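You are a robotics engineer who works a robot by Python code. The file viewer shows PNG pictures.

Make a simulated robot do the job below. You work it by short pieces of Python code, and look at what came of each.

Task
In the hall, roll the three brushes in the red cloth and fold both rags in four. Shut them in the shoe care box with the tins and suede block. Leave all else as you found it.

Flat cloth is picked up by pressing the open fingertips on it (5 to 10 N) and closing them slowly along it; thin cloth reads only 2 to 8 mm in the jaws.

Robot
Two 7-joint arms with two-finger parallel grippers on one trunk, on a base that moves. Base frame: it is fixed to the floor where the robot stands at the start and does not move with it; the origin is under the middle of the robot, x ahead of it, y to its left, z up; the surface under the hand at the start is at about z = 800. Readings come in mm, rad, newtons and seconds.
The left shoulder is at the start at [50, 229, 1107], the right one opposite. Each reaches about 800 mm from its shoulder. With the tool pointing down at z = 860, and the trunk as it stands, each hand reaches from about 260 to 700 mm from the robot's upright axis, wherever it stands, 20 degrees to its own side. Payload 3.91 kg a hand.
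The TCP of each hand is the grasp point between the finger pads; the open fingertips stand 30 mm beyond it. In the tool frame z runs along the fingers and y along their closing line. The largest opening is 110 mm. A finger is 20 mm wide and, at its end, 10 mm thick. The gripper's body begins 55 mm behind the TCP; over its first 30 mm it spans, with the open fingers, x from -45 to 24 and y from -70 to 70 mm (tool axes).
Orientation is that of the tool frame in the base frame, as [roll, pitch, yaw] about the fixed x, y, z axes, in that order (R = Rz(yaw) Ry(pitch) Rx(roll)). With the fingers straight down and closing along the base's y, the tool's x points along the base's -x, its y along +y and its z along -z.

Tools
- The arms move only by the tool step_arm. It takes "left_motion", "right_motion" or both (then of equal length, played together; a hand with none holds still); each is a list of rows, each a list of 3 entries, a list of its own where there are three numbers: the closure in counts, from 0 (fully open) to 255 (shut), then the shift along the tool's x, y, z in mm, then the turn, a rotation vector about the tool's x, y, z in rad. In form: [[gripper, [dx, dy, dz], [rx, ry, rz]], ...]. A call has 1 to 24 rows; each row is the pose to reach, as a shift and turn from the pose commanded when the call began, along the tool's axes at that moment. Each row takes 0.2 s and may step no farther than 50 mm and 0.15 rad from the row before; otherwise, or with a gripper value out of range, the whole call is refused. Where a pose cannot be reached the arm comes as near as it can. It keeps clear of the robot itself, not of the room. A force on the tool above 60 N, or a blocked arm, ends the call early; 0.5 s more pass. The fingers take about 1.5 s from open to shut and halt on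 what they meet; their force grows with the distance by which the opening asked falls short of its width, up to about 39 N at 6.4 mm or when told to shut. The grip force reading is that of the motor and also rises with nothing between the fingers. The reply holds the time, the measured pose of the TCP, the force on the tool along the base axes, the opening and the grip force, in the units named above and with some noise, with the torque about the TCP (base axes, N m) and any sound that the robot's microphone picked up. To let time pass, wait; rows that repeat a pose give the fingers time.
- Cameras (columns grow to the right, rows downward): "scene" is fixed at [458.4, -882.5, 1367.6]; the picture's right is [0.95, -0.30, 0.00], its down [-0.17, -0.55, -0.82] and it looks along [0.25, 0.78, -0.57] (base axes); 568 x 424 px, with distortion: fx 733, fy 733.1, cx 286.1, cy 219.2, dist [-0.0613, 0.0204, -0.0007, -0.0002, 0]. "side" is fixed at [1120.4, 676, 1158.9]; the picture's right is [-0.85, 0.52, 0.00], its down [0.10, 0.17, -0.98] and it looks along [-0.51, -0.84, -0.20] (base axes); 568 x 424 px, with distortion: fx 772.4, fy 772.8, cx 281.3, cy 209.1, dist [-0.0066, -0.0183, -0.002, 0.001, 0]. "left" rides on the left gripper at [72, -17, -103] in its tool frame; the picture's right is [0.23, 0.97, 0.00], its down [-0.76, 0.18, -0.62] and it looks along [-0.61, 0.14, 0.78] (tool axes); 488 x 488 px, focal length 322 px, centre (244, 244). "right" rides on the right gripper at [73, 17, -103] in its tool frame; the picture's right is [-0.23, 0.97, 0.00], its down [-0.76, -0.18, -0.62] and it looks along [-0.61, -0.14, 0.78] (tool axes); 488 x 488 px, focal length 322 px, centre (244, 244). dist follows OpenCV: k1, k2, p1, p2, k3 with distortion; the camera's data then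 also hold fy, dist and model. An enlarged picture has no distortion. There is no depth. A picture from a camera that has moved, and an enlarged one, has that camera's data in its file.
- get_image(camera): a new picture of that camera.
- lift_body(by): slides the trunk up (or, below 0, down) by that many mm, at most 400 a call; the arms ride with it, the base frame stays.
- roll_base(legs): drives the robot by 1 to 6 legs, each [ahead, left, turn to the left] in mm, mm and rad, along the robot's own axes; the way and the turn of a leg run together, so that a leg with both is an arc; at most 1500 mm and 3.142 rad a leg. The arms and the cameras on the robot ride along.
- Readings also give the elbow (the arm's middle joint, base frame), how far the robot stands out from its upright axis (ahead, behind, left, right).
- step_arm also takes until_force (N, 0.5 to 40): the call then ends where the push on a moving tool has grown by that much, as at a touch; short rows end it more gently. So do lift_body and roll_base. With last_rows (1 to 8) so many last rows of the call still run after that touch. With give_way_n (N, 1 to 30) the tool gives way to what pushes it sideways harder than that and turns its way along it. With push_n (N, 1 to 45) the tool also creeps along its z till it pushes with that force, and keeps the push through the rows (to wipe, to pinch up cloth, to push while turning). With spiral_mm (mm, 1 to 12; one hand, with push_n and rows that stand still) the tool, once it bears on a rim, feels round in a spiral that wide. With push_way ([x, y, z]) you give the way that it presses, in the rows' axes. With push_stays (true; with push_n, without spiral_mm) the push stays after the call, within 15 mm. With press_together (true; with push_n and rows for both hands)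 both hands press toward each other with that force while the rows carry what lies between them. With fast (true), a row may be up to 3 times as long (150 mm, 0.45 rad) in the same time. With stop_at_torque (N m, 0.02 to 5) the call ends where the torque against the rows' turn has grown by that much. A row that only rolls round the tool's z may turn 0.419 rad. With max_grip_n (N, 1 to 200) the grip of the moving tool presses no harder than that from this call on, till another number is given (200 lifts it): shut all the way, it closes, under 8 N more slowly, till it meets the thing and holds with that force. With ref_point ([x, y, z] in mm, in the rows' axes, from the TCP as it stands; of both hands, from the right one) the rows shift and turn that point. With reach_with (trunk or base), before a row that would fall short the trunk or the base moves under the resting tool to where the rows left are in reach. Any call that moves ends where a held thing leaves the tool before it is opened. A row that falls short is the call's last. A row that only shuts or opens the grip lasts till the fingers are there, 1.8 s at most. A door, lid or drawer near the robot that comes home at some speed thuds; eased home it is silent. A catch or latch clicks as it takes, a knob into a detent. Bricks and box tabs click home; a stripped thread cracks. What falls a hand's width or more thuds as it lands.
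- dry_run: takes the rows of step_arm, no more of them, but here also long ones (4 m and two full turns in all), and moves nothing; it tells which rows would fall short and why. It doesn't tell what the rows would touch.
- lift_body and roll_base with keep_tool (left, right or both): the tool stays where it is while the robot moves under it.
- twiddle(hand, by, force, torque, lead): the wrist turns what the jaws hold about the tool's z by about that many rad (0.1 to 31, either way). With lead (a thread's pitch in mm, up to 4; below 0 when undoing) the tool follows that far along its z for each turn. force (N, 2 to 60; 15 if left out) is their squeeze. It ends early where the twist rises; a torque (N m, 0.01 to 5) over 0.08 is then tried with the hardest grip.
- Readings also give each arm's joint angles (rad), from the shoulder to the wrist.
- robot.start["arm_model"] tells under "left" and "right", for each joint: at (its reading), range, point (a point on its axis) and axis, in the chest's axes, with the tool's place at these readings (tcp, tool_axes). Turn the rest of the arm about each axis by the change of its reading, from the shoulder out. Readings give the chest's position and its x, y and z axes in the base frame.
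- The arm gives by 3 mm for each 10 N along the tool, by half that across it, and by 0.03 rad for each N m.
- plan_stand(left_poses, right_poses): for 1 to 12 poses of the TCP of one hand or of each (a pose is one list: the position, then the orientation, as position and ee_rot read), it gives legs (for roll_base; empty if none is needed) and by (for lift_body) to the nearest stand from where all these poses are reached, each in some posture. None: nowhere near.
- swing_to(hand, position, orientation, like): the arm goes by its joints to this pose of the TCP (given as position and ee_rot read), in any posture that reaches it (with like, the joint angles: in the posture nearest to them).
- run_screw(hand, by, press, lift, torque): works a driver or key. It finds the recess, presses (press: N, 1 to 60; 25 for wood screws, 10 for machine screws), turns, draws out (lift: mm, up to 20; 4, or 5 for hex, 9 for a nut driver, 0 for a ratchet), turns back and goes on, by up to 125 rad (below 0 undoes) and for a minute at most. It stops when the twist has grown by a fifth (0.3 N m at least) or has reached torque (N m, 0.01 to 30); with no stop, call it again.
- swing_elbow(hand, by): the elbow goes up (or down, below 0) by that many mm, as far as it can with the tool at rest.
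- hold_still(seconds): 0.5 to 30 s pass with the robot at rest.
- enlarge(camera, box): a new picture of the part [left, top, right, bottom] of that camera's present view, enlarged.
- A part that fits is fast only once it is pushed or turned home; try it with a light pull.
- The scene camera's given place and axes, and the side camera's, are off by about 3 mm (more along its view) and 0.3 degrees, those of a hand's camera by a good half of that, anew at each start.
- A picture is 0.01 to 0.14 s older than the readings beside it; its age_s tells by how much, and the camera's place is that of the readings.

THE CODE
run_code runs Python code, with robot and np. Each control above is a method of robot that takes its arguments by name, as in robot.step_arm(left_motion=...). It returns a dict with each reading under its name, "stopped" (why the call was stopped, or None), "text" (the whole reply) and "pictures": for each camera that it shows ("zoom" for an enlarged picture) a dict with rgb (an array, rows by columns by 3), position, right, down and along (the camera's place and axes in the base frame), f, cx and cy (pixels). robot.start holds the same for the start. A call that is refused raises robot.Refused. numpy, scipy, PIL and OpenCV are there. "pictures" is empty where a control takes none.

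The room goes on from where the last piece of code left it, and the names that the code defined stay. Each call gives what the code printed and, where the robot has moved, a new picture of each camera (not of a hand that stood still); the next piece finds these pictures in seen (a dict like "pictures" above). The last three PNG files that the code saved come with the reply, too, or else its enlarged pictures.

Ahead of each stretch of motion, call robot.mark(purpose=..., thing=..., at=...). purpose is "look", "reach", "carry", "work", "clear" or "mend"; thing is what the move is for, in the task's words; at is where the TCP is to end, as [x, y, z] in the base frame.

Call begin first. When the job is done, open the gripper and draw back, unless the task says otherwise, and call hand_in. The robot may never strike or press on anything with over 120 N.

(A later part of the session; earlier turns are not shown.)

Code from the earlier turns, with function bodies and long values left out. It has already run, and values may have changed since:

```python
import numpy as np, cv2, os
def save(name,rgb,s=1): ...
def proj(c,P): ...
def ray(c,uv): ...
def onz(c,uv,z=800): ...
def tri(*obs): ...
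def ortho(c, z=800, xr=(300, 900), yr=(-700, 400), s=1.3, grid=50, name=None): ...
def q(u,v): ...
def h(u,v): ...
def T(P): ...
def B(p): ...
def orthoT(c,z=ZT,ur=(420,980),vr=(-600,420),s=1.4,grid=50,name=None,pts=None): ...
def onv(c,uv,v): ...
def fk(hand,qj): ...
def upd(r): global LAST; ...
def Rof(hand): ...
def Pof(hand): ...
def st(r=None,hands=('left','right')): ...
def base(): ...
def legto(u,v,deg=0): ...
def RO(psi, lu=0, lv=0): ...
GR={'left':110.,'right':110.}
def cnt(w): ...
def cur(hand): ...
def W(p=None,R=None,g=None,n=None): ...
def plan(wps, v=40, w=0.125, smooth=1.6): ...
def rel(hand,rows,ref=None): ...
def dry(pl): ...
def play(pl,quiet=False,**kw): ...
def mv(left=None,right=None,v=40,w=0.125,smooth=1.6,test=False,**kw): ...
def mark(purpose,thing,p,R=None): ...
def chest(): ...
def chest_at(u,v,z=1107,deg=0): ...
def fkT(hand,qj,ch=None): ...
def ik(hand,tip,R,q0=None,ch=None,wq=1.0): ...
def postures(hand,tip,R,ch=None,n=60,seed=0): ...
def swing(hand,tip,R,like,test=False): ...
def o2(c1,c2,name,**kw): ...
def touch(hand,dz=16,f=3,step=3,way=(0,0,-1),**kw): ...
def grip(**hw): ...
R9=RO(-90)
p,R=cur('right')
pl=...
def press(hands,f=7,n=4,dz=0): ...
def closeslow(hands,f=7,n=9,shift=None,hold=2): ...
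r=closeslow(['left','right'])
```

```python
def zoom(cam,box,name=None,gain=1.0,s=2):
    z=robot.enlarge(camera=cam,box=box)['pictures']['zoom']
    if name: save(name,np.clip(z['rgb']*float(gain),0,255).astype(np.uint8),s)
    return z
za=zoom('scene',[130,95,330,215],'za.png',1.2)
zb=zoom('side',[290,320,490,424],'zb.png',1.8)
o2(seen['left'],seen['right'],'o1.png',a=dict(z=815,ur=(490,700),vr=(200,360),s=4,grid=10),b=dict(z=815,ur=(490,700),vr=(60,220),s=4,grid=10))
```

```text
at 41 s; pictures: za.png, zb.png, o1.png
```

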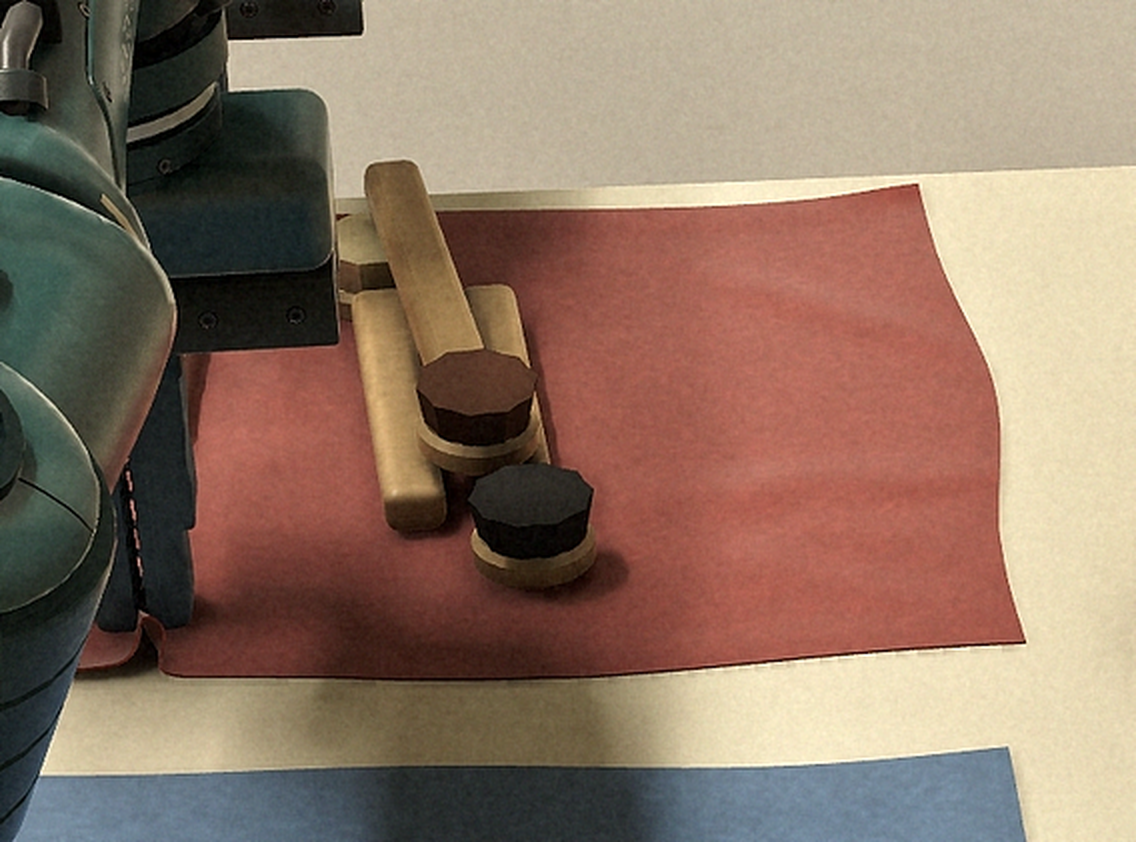

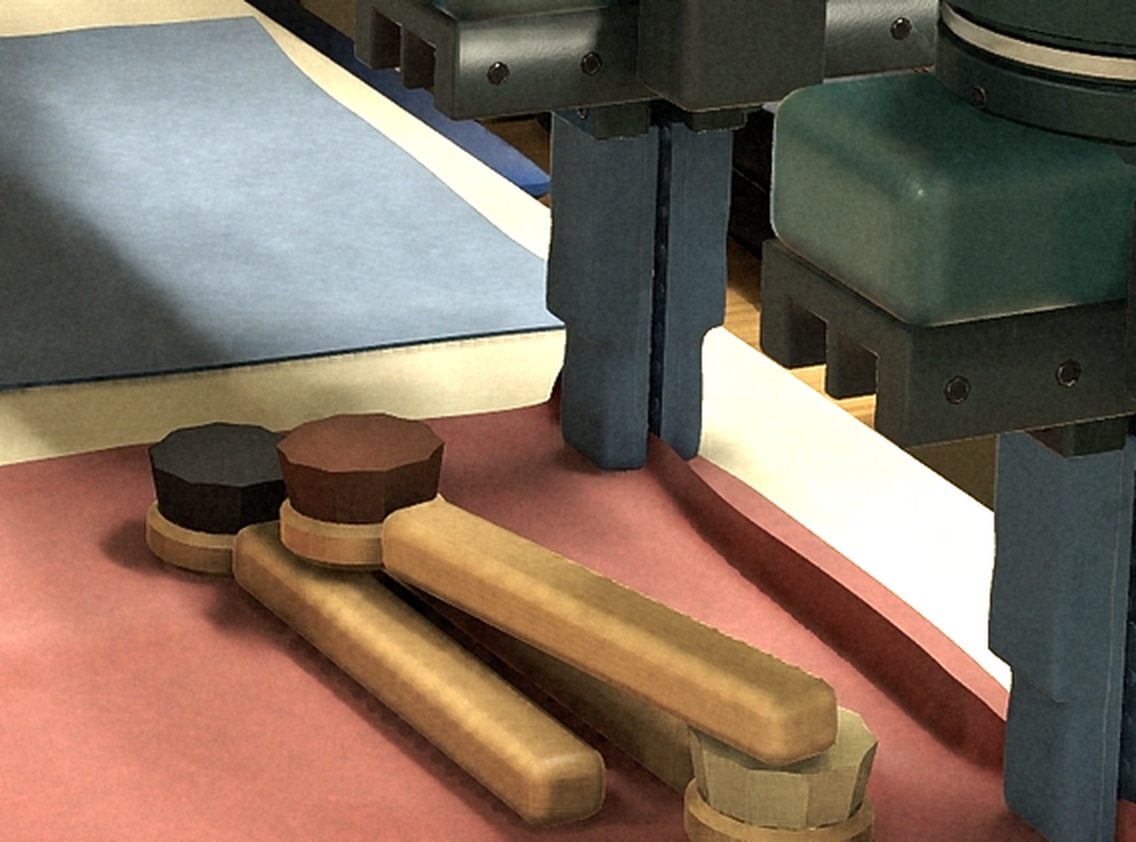

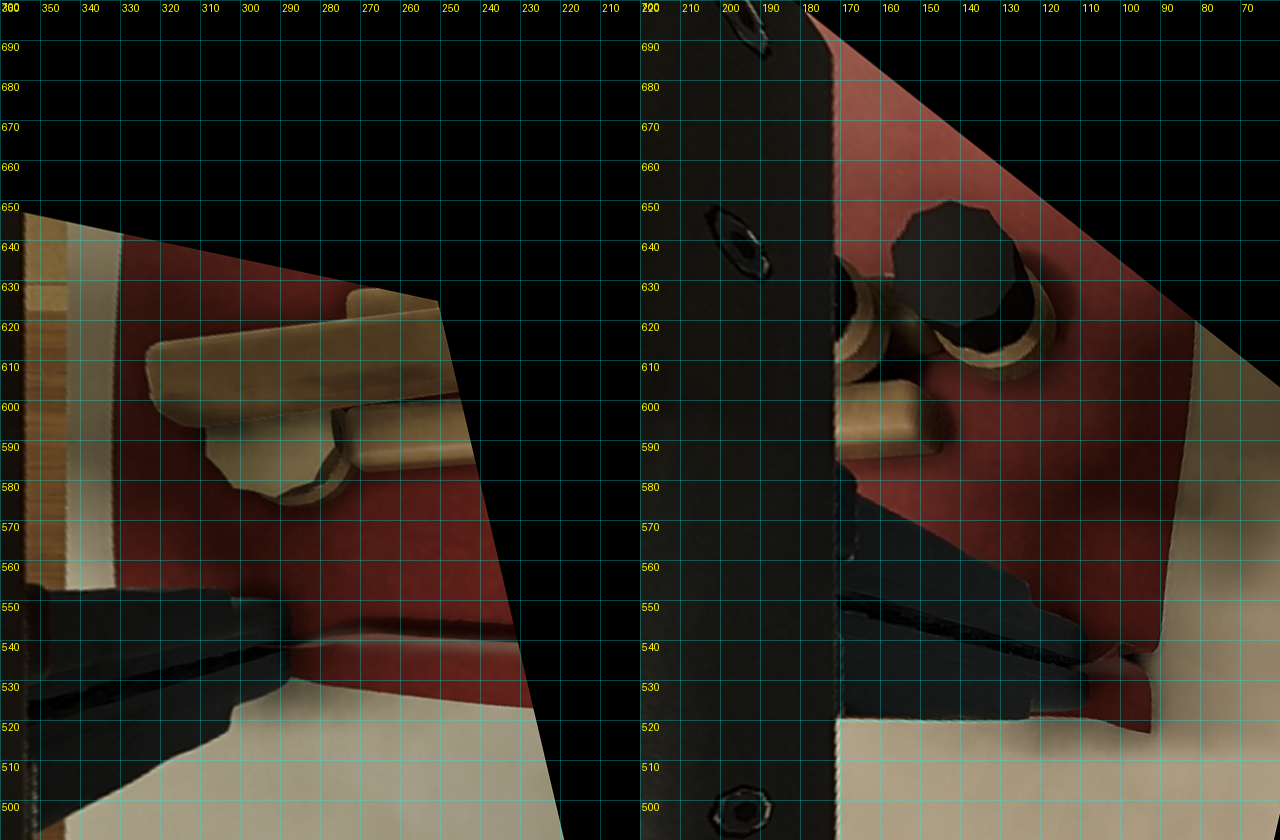

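```python
def RL_(lu): return RO(-90,lu)
pl=plan({'right':[W((538,124,822),RL_(-3)),W((556,124,840),RL_(-8)),W((585,124,849),RL_(-14)),W((624,124,843),RL_(-20))],
         'left':[W((543,304,820),RL_(-3)),W((557,304,838),RL_(-8)),W((581,304,848),RL_(-14)),W((612,304,845),RL_(-20))]},v=12,smooth=1.5)
r=dry(pl)
if 'short' not in r['text']:
    mark('work','red cloth',(624,124,843),RL_(-20)); play(pl)
za=zoom('scene',[130,95,330,215],'za.png',1.2)
zb=zoom('side',[290,300,490,424],'zb.png',1.8)
```

```text
12 rows; dry: every row is in reach
right tcp [634.1 123.4 867.6] tip [623.8 123.4 839.4] z [-0.34 -0.   -0.94] x [-0. -1.  0.] F [-0.   0.1  0.1] w 1.7 ff 39.1 elb [ 530.6 -125.4 1033.9] q [ 1.32  0.07 -1.37  1.15  1.57 -1.8  -0.48]
left tcp [622.2 304.7 870.6] tip [611.9 304.7 842.4] z [-0.35  0.   -0.94] x [-0. -1.  0.] F [ 0.2 -0.4 -0.1] w 1.7 ff 39.3 elb [ 479.5  519.  1077.9] q [ 1.45  0.7  -1.58  1.56 -1.4   1.71 -0.7 ]
  > left joints allow a turn about the tool's z of: [2.269, -3.665]
  > right joints allow a turn about the tool's z of: [3.491, -2.443]
at 43 s; pictures: scene, right, left, side, za.png, zb.png
```

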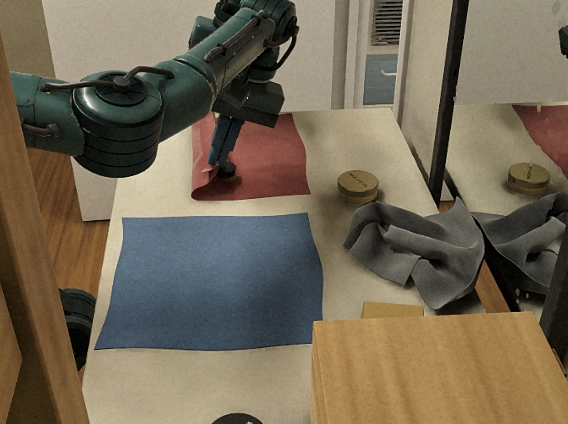

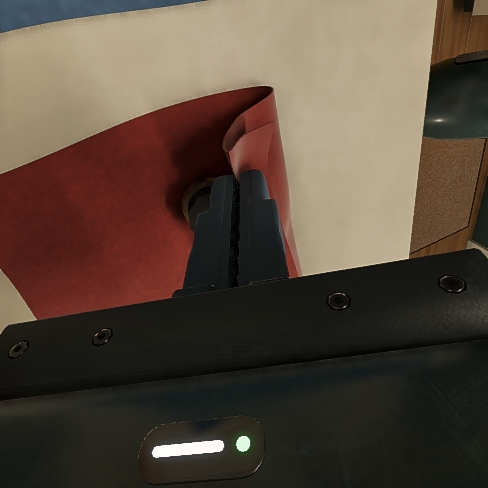

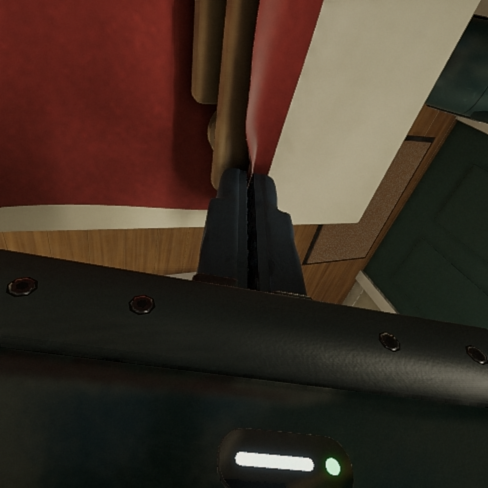

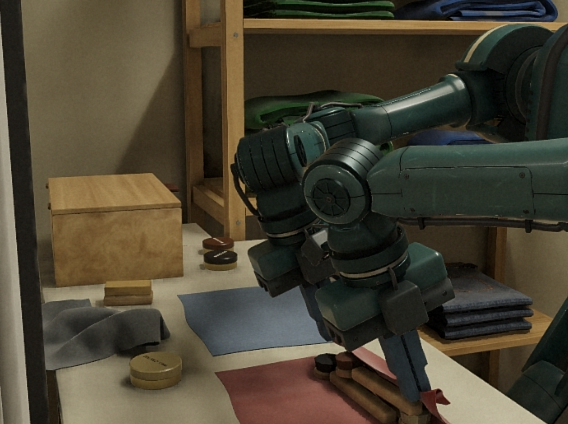

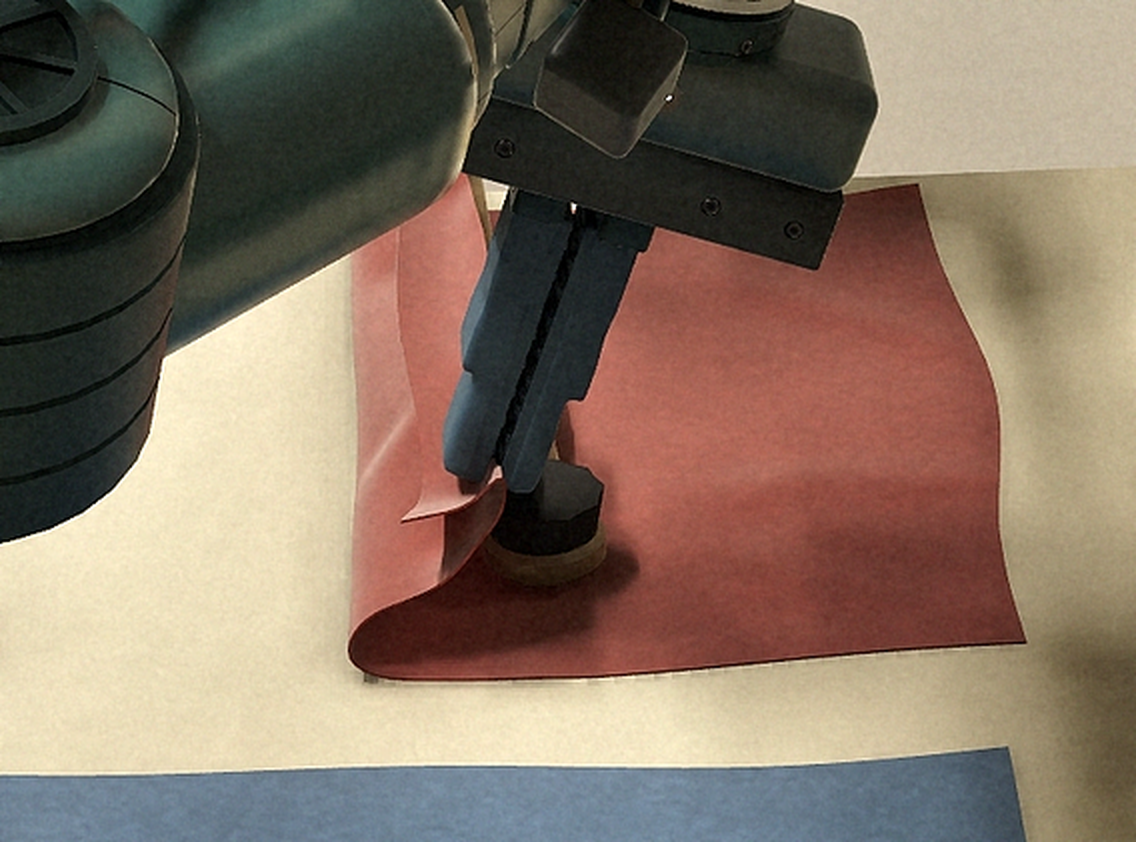

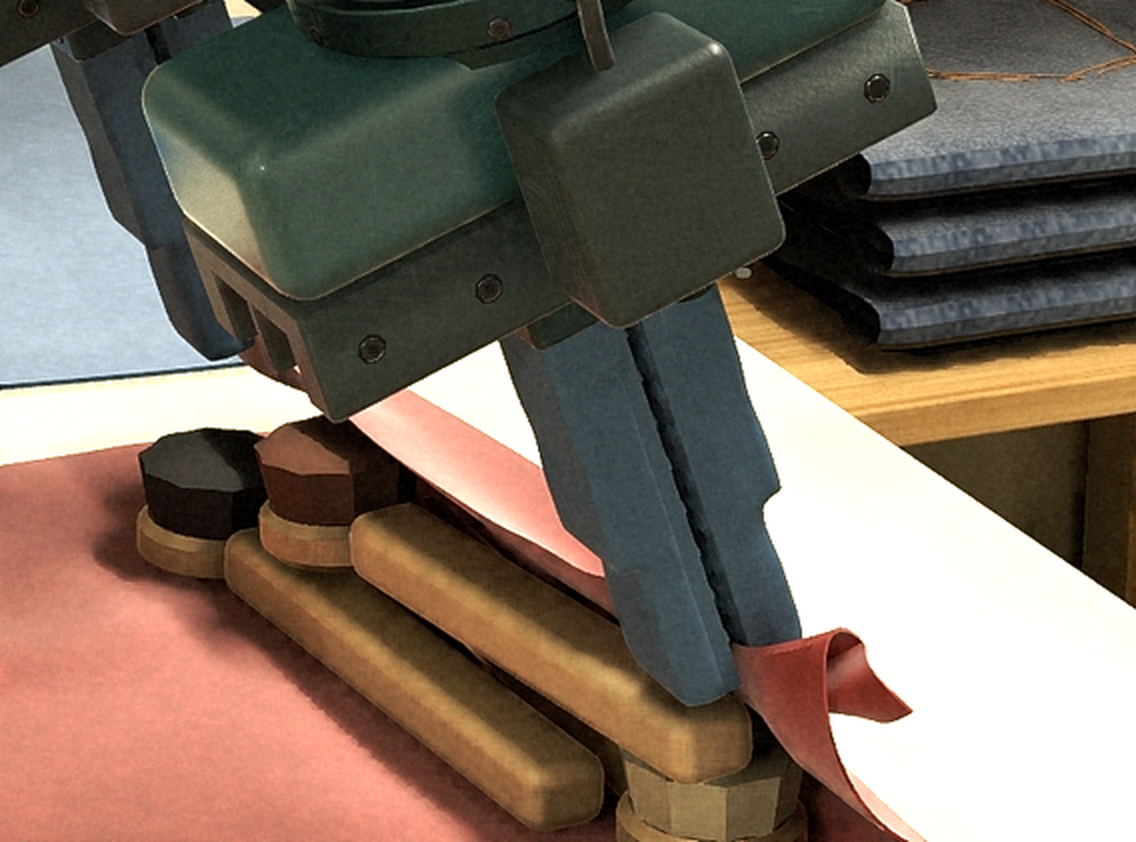

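```python
pl=plan({'right':[W((634,124,841),RL_(-23)),W((644,124,838),RL_(-26))],
         'left':[W((623,304,845),RL_(-23)),W((634,304,843),RL_(-26))]},v=7,smooth=1.0)
mark('work','red cloth',(644,124,838),RL_(-26)); play(pl)
za=zoom('scene',[150,95,330,215],'za.png',1.2)
zb=zoom('side',[280,300,480,424],'zb.png',1.8)
```

```text
right tcp [656.8 125.  864.9] tip [643.6 124.8 837.9] z [-0.44 -0.01 -0.9 ] x [-0.   -1.    0.01] F [ 0.1 -0.1  0.1] w 1.7 ff 39.2 elb [ 531.3  -90.5 1040.1] q [ 1.34 -0.04 -1.36  0.86  1.61 -1.87 -0.65]
left tcp [646.8 303.4 869.6] tip [633.6 303.4 842.6] z [-0.44 -0.   -0.9 ] x [ 0. -1.  0.] F [-0.1 -0.  -0.1] w 1.7 ff 39.0 elb [ 497.7  491.2 1074. ] q [ 1.44  0.59 -1.58  1.32 -1.34  1.8  -0.81]
  > left joints allow a turn about the tool's z of: [2.094, -3.84]
  > right joints allow a turn about the tool's z of: [3.665, -2.269]
at 45 s; pictures: scene, right, left, side, za.png, zb.png
```

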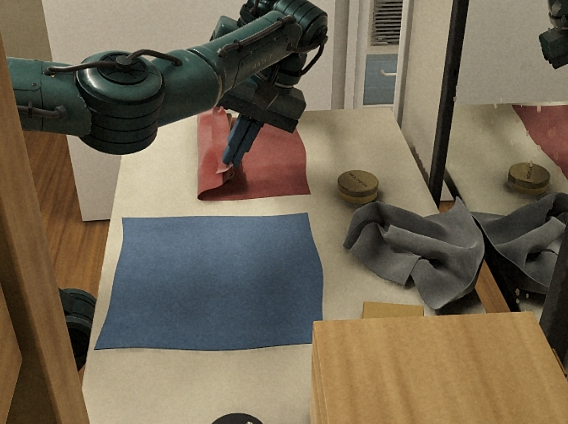

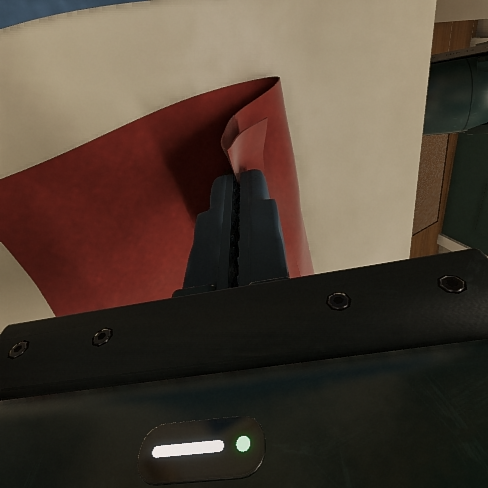

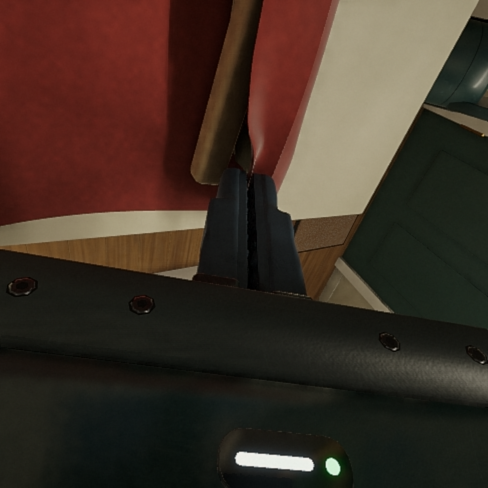

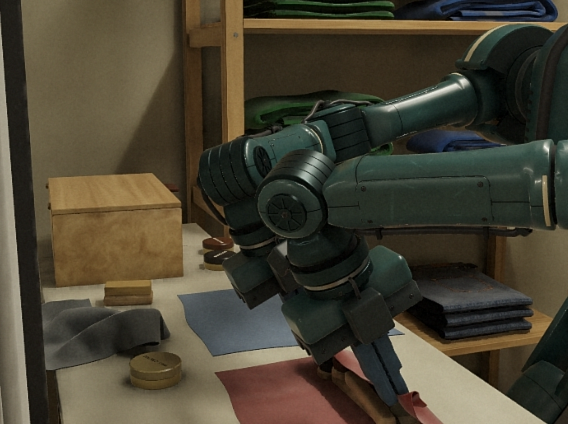

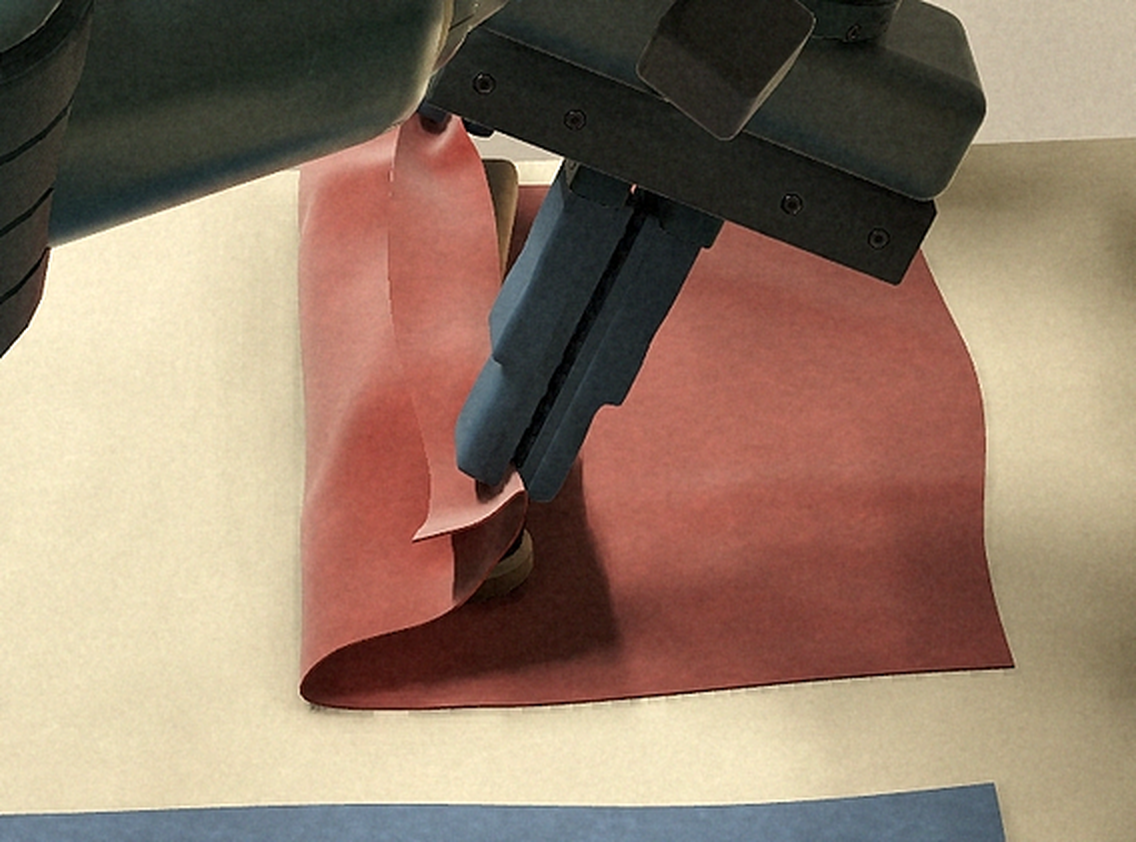

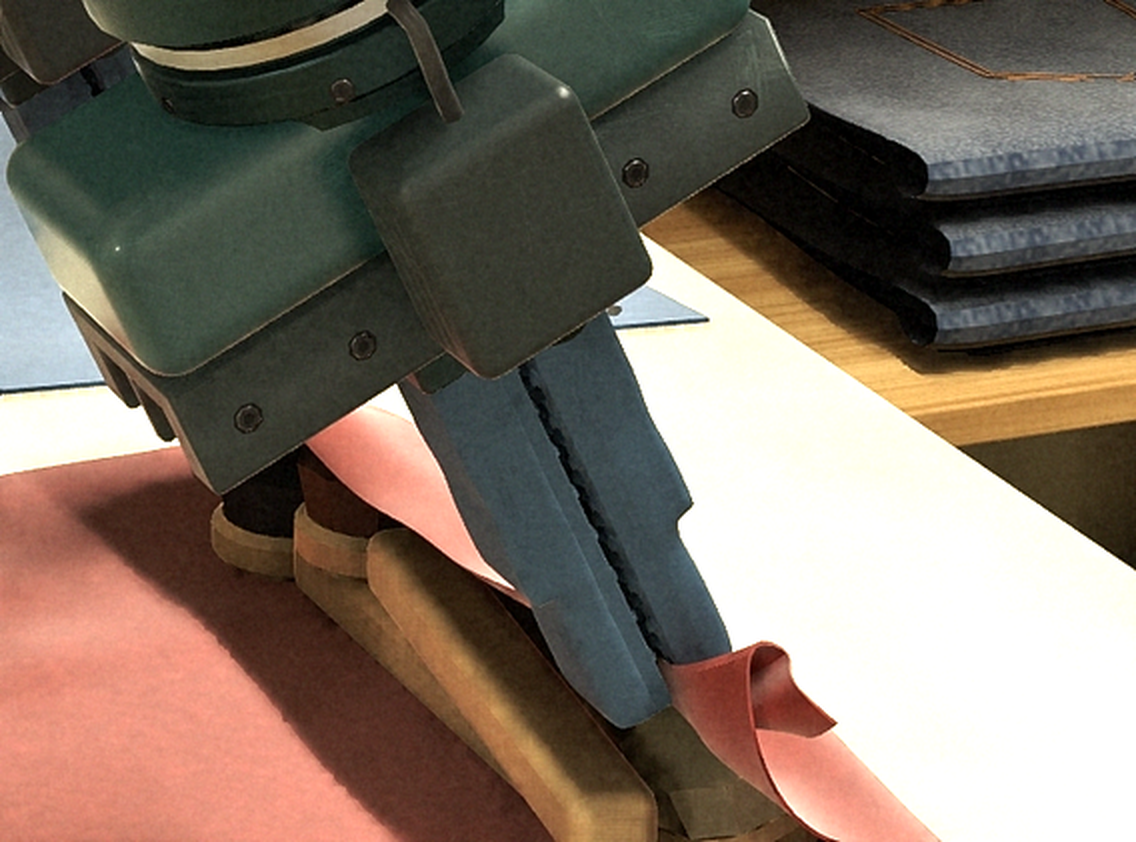

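```python
pl=plan({'right':[W((649,124,841),RL_(-22),10,n=2),W((656,124,844),RL_(-16),24,n=2)],
         'left':[W((641,304,843),RL_(-22),10,n=2),W((650,304,843),RL_(-16),24,n=2)]},v=7,smooth=1.0)
mark('work','red cloth',(656,124,844),RL_(-16)); play(pl)
za=zoom('scene',[150,95,330,215],'za.png',1.2)
zb=zoom('side',[280,300,480,424],'zb.png',1.8)
```

```text
right tcp [664.6 122.9 872.3] tip [656.2 123.  843.5] z [-0.28  0.   -0.96] x [ 0. -1. -0.] F [ 0.1 -0.2 -0.5] w 23.8 ff 0.1 elb [ 533.7 -115.7 1044. ] q [ 1.35  0.04 -1.37  1.05  1.52 -1.78 -0.56]
left tcp [658.6 304.5 871.5] tip [650.3 304.6 842.7] z [-0.28  0.   -0.96] x [-0. -1. -0.] F [ 0.  -0.1 -0.2] w 24.5 ff 0.0 elb [ 489.6  505.8 1080.1] q [ 1.46  0.64 -1.58  1.44 -1.44  1.69 -0.77]
  > left joints allow a turn about the tool's z of: [2.094, -3.84]
  > right joints allow a turn about the tool's z of: [3.491, -2.443]
at 46 s; pictures: scene, right, left, side, za.png, zb.png
```

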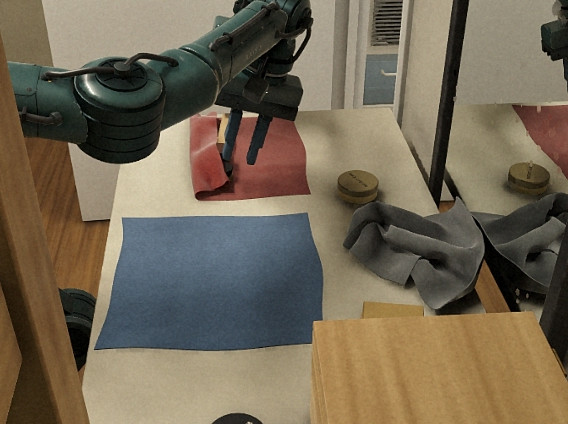

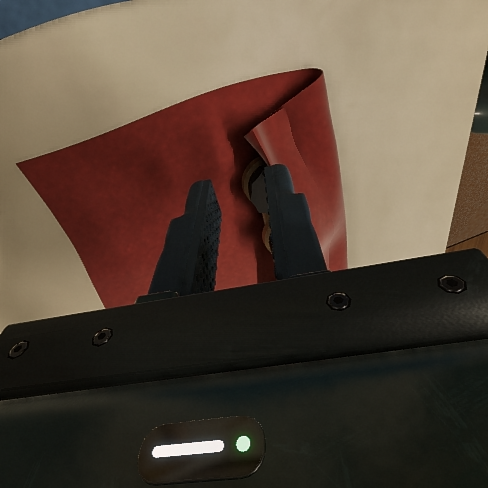

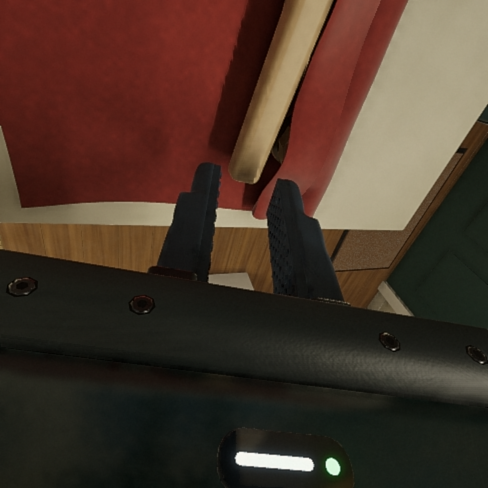

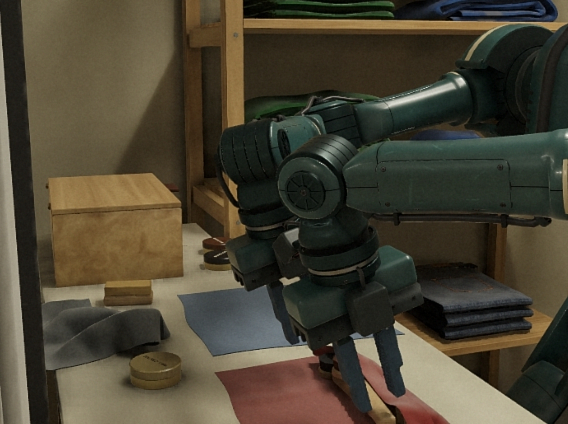

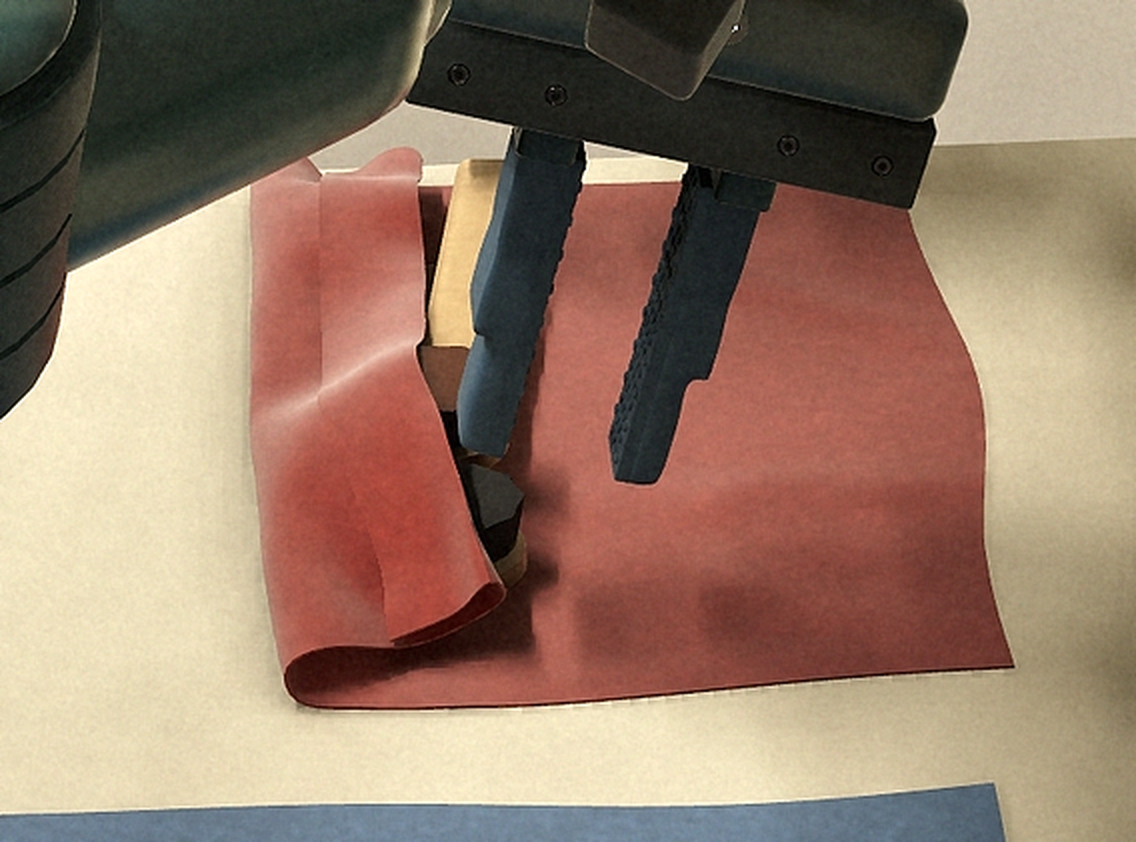

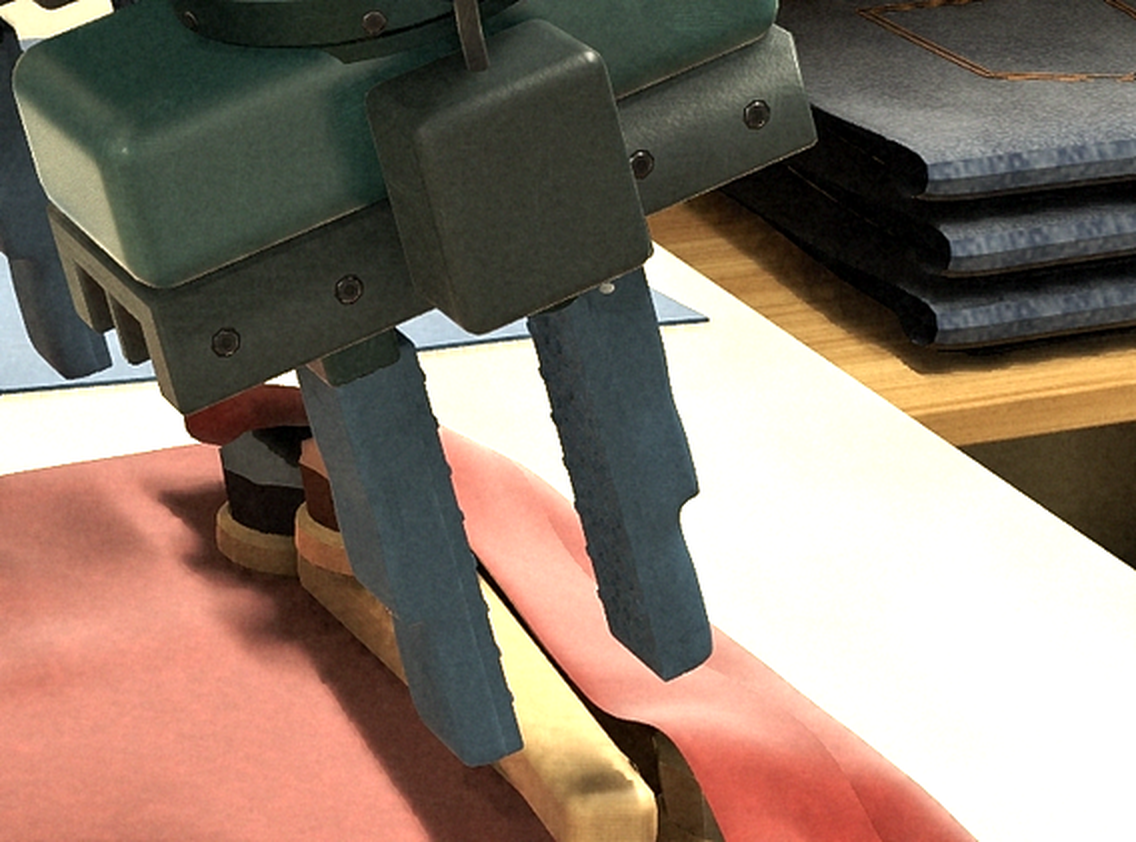

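```python
za=zoom('right',[215,50,375,210],'za.png',1.8)
zb=zoom('left',[215,60,395,240],'zb.png',1.8)
zc=zoom('scene',[180,105,260,210],'zc.png',1.2)
```

```text
at 46 s; pictures: za.png, zb.png, zc.png
```

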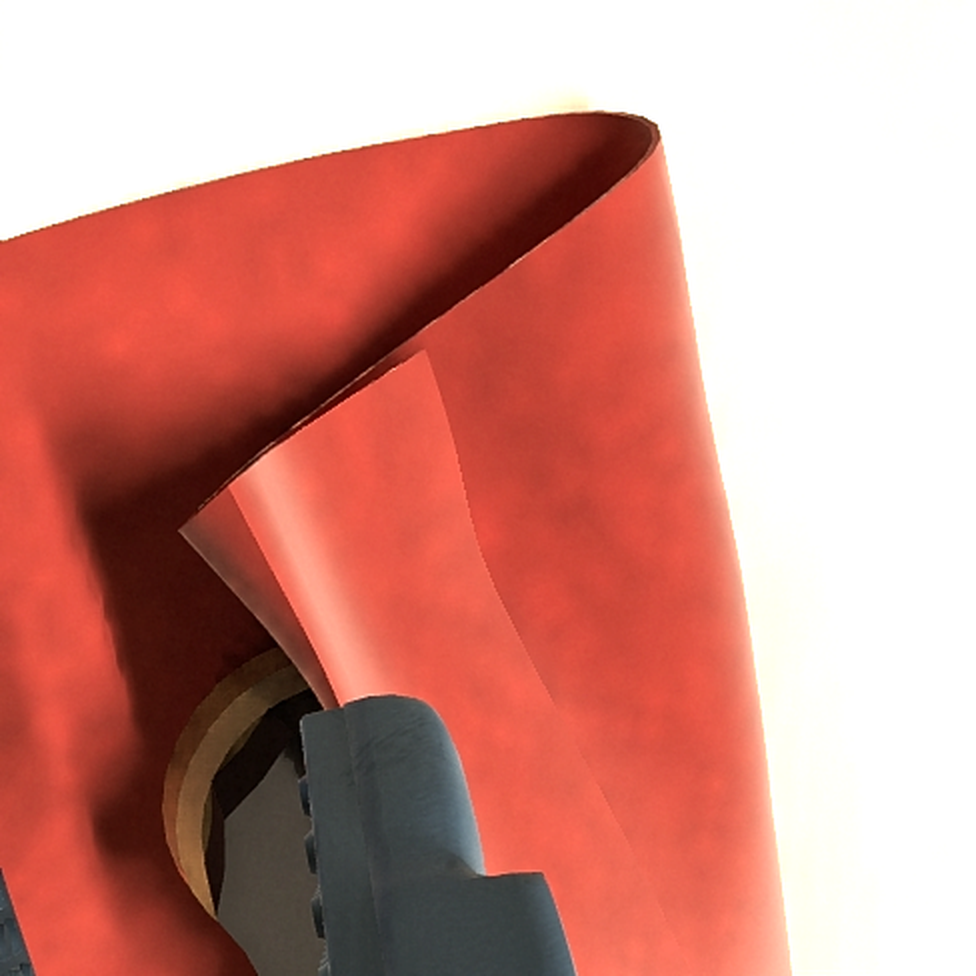

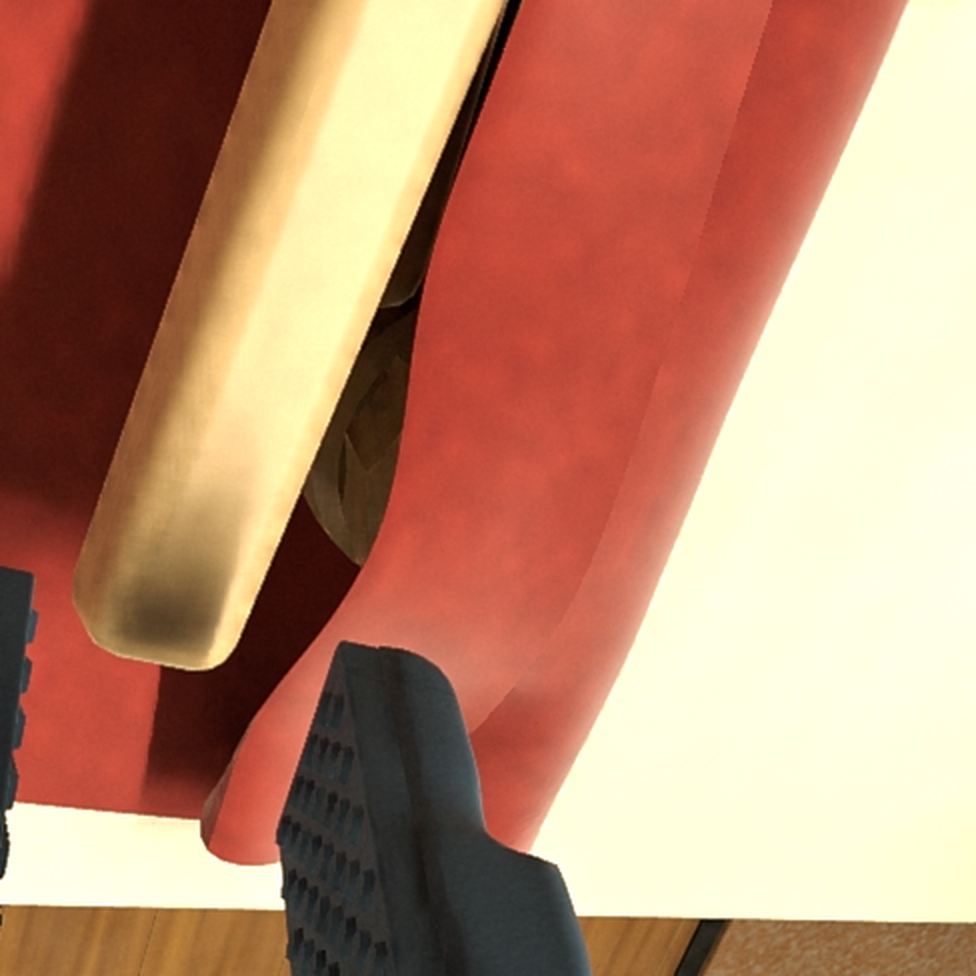

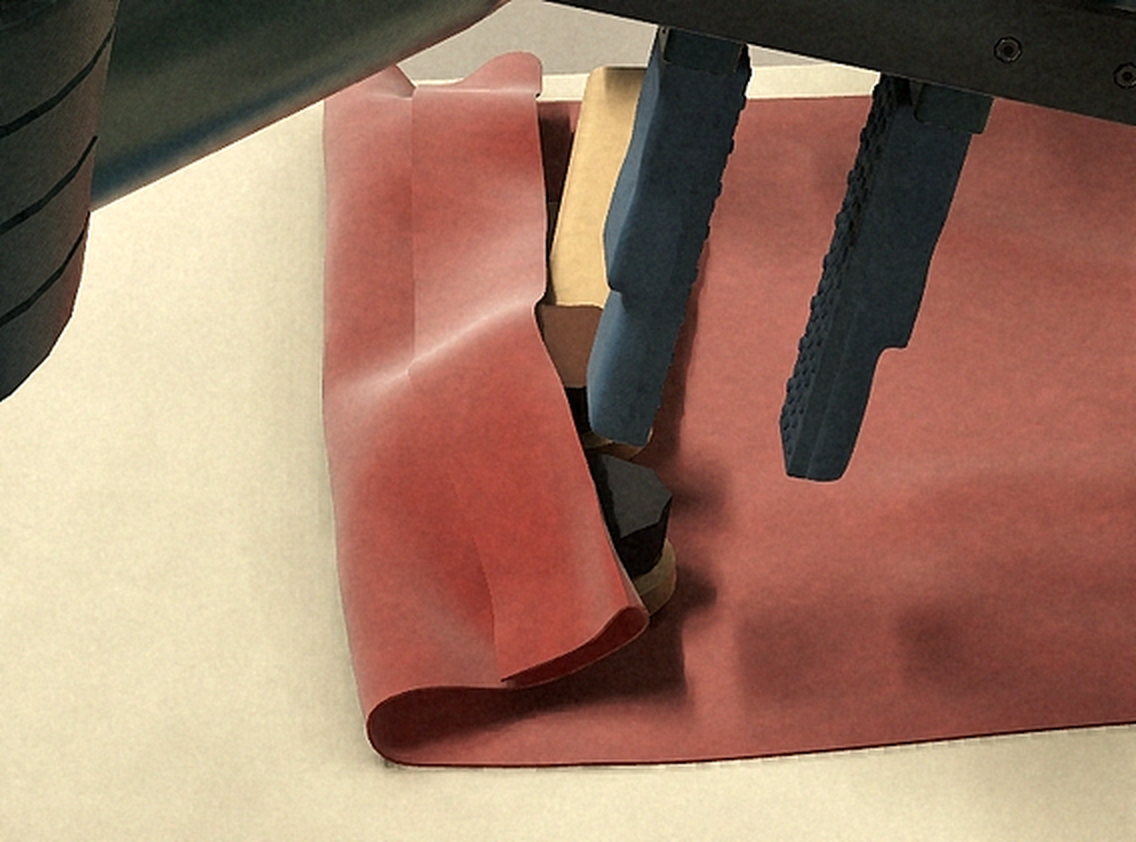

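```python
def tr(*obs):
    P,e=tri(*[(c,h(*uv)) for c,uv in obs]); return T(P),e
print('crest R',tr((za,(180,528)),(zc,(647,622))))
print('hem corner R',tr((za,(425,350)),(zc,(503,682))))
print('loop R',tr((za,(660,130)),(zc,(367,720))))
print('crest L',tr((zb,(205,840)),(zc,(540,62))))
print('C end',tr((zb,(150,650)),(zc,(615,70))))
print('black head',T(onz(zc,h(620,495),825)))
```

```text
crest R (array([642.1, 109. , 817.2]), array([2.5, 2.5]))
hem corner R (array([616. , 104.5, 808.9]), array([2.4, 2.4]))
loop R (array([592.6,  93.7, 808.9]), array([2.8, 2.8]))
crest L (array([625.7, 340.5, 811.6]), array([0.1, 0.1]))
C end (array([641.9, 310.5, 823.4]), array([1.3, 1.3]))
black head [636.3 141.3 825. ]
at 46 s; pictures: none, as the robot has not moved
```

```python
pl=plan({'right':[W((678,112,834),RL_(-5),16),W((676,111,804),RL_(0)),W((668,111,803.8),n=1),W((600,111,803.8))],
         'left':[W((666,327,836),RL_(-5),16),W((662,327,804.2),RL_(0)),W((654,327,804),n=1),W((588,327,804))]},v=14,smooth=1.0)
r=dry(pl)
if 'short' not in r['text']:
    mark('mend','red cloth',(600,111,804)); play(pl)
za=zoom('scene',[130,95,330,215],'za.png',1.2)
```

```text
12 rows; dry: every row is in reach
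right tcp [600.2 110.8 833.7] tip [600.2 110.7 803.7] z [ 0. -0. -1.] x [ 0. -1.  0.] F [ 0.4 -0.1  0. ] w 16.3 ff 0.1 elb [ 521.7 -179.5 1022.2] q [ 1.28  0.25 -1.49  1.64  1.29 -1.6  -0.2 ]
left tcp [588.  326.9 834.3] tip [587.9 326.8 804.3] z [-0. -0. -1.] x [-0.01 -1.    0.  ] F [ 0.1 -0.1 -0.1] w 15.6 ff 0.1 elb [ 425.7  575.2 1074. ] q [ 1.4   0.94 -1.65  1.98 -1.74  1.41 -0.52]
  > left joints allow a turn about the tool's z of: [2.443, -3.491]
  > right joints allow a turn about the tool's z of: [3.316, -2.793]
at 49 s; pictures: scene, right, left, side, za.png
```

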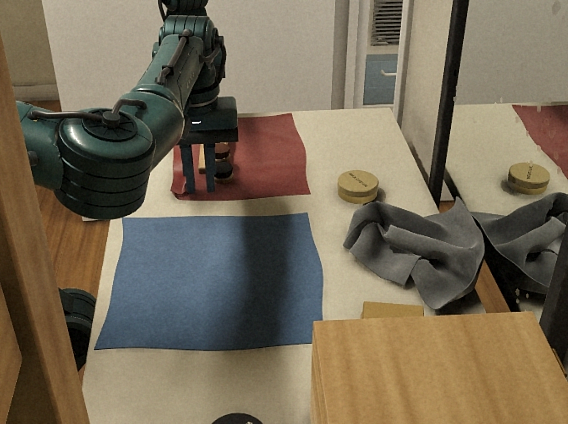

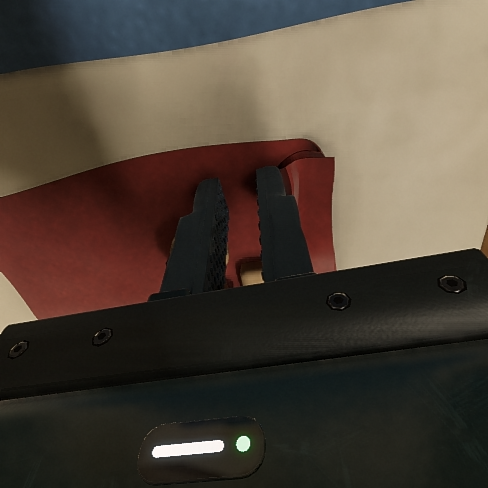

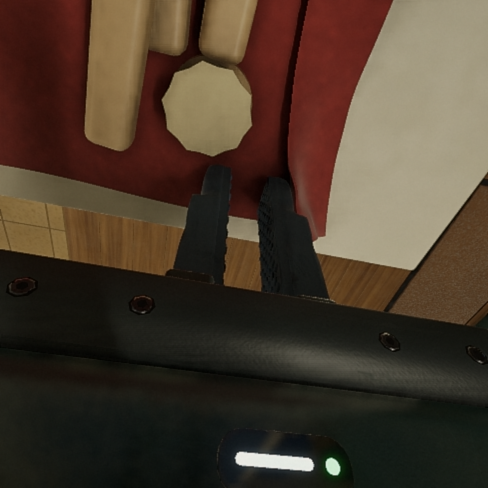

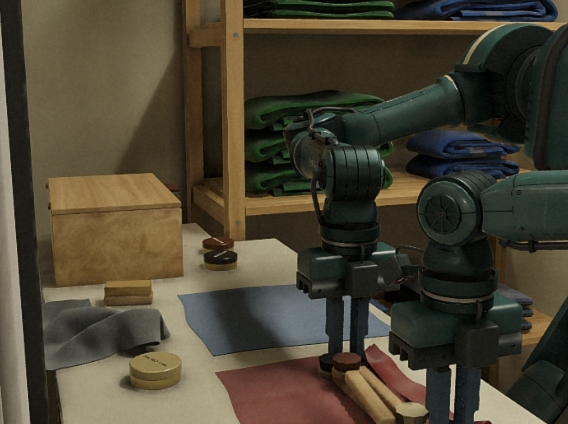

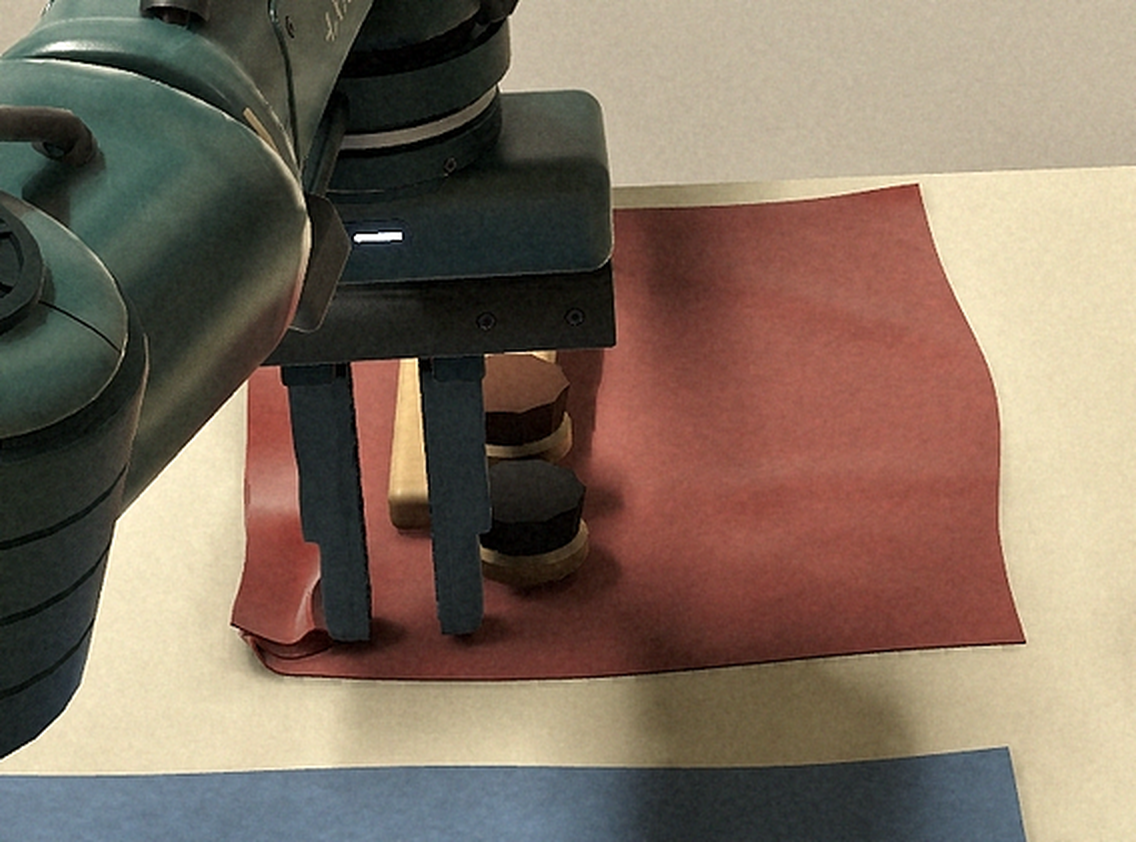

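```python
pl=plan({'right':[W((538,111,803.3))],'left':[W((534,326,803.6))]},v=12,smooth=1.0)
mark('mend','red cloth',(538,111,804)); play(pl)
za=zoom('scene',[110,95,310,215],'za.png',1.2)
zb=zoom('side',[300,300,520,424],'zb.png',1.6)
```

```text
right tcp [538.5 111.8 833.6] tip [538.5 111.7 803.6] z [-0. -0. -1.] x [ 0. -1.  0.] F [ 0.4 -0.   0.3] w 16.3 ff 0.2 elb [ 517.2 -186.4 1011.9] q [ 1.24  0.28 -1.51  1.86  1.26 -1.64 -0.01]
left tcp [534.1 325.9 832.6] tip [534.1 325.8 802.6] z [-0. -0. -1.] x [-0.01 -1.    0.  ] F [ 0.1 -0.2  0.1] w 15.6 ff 0.0 elb [ 402.6  592.6 1072. ] q [ 1.37  1.03 -1.66  2.18 -1.8   1.42 -0.4 ]
  > left joints allow a turn about the tool's z of: [2.618, -3.316]
  > right joints allow a turn about the tool's z of: [3.142, -2.967]
at 51 s; pictures: scene, right, left, side, za.png, zb.png
```

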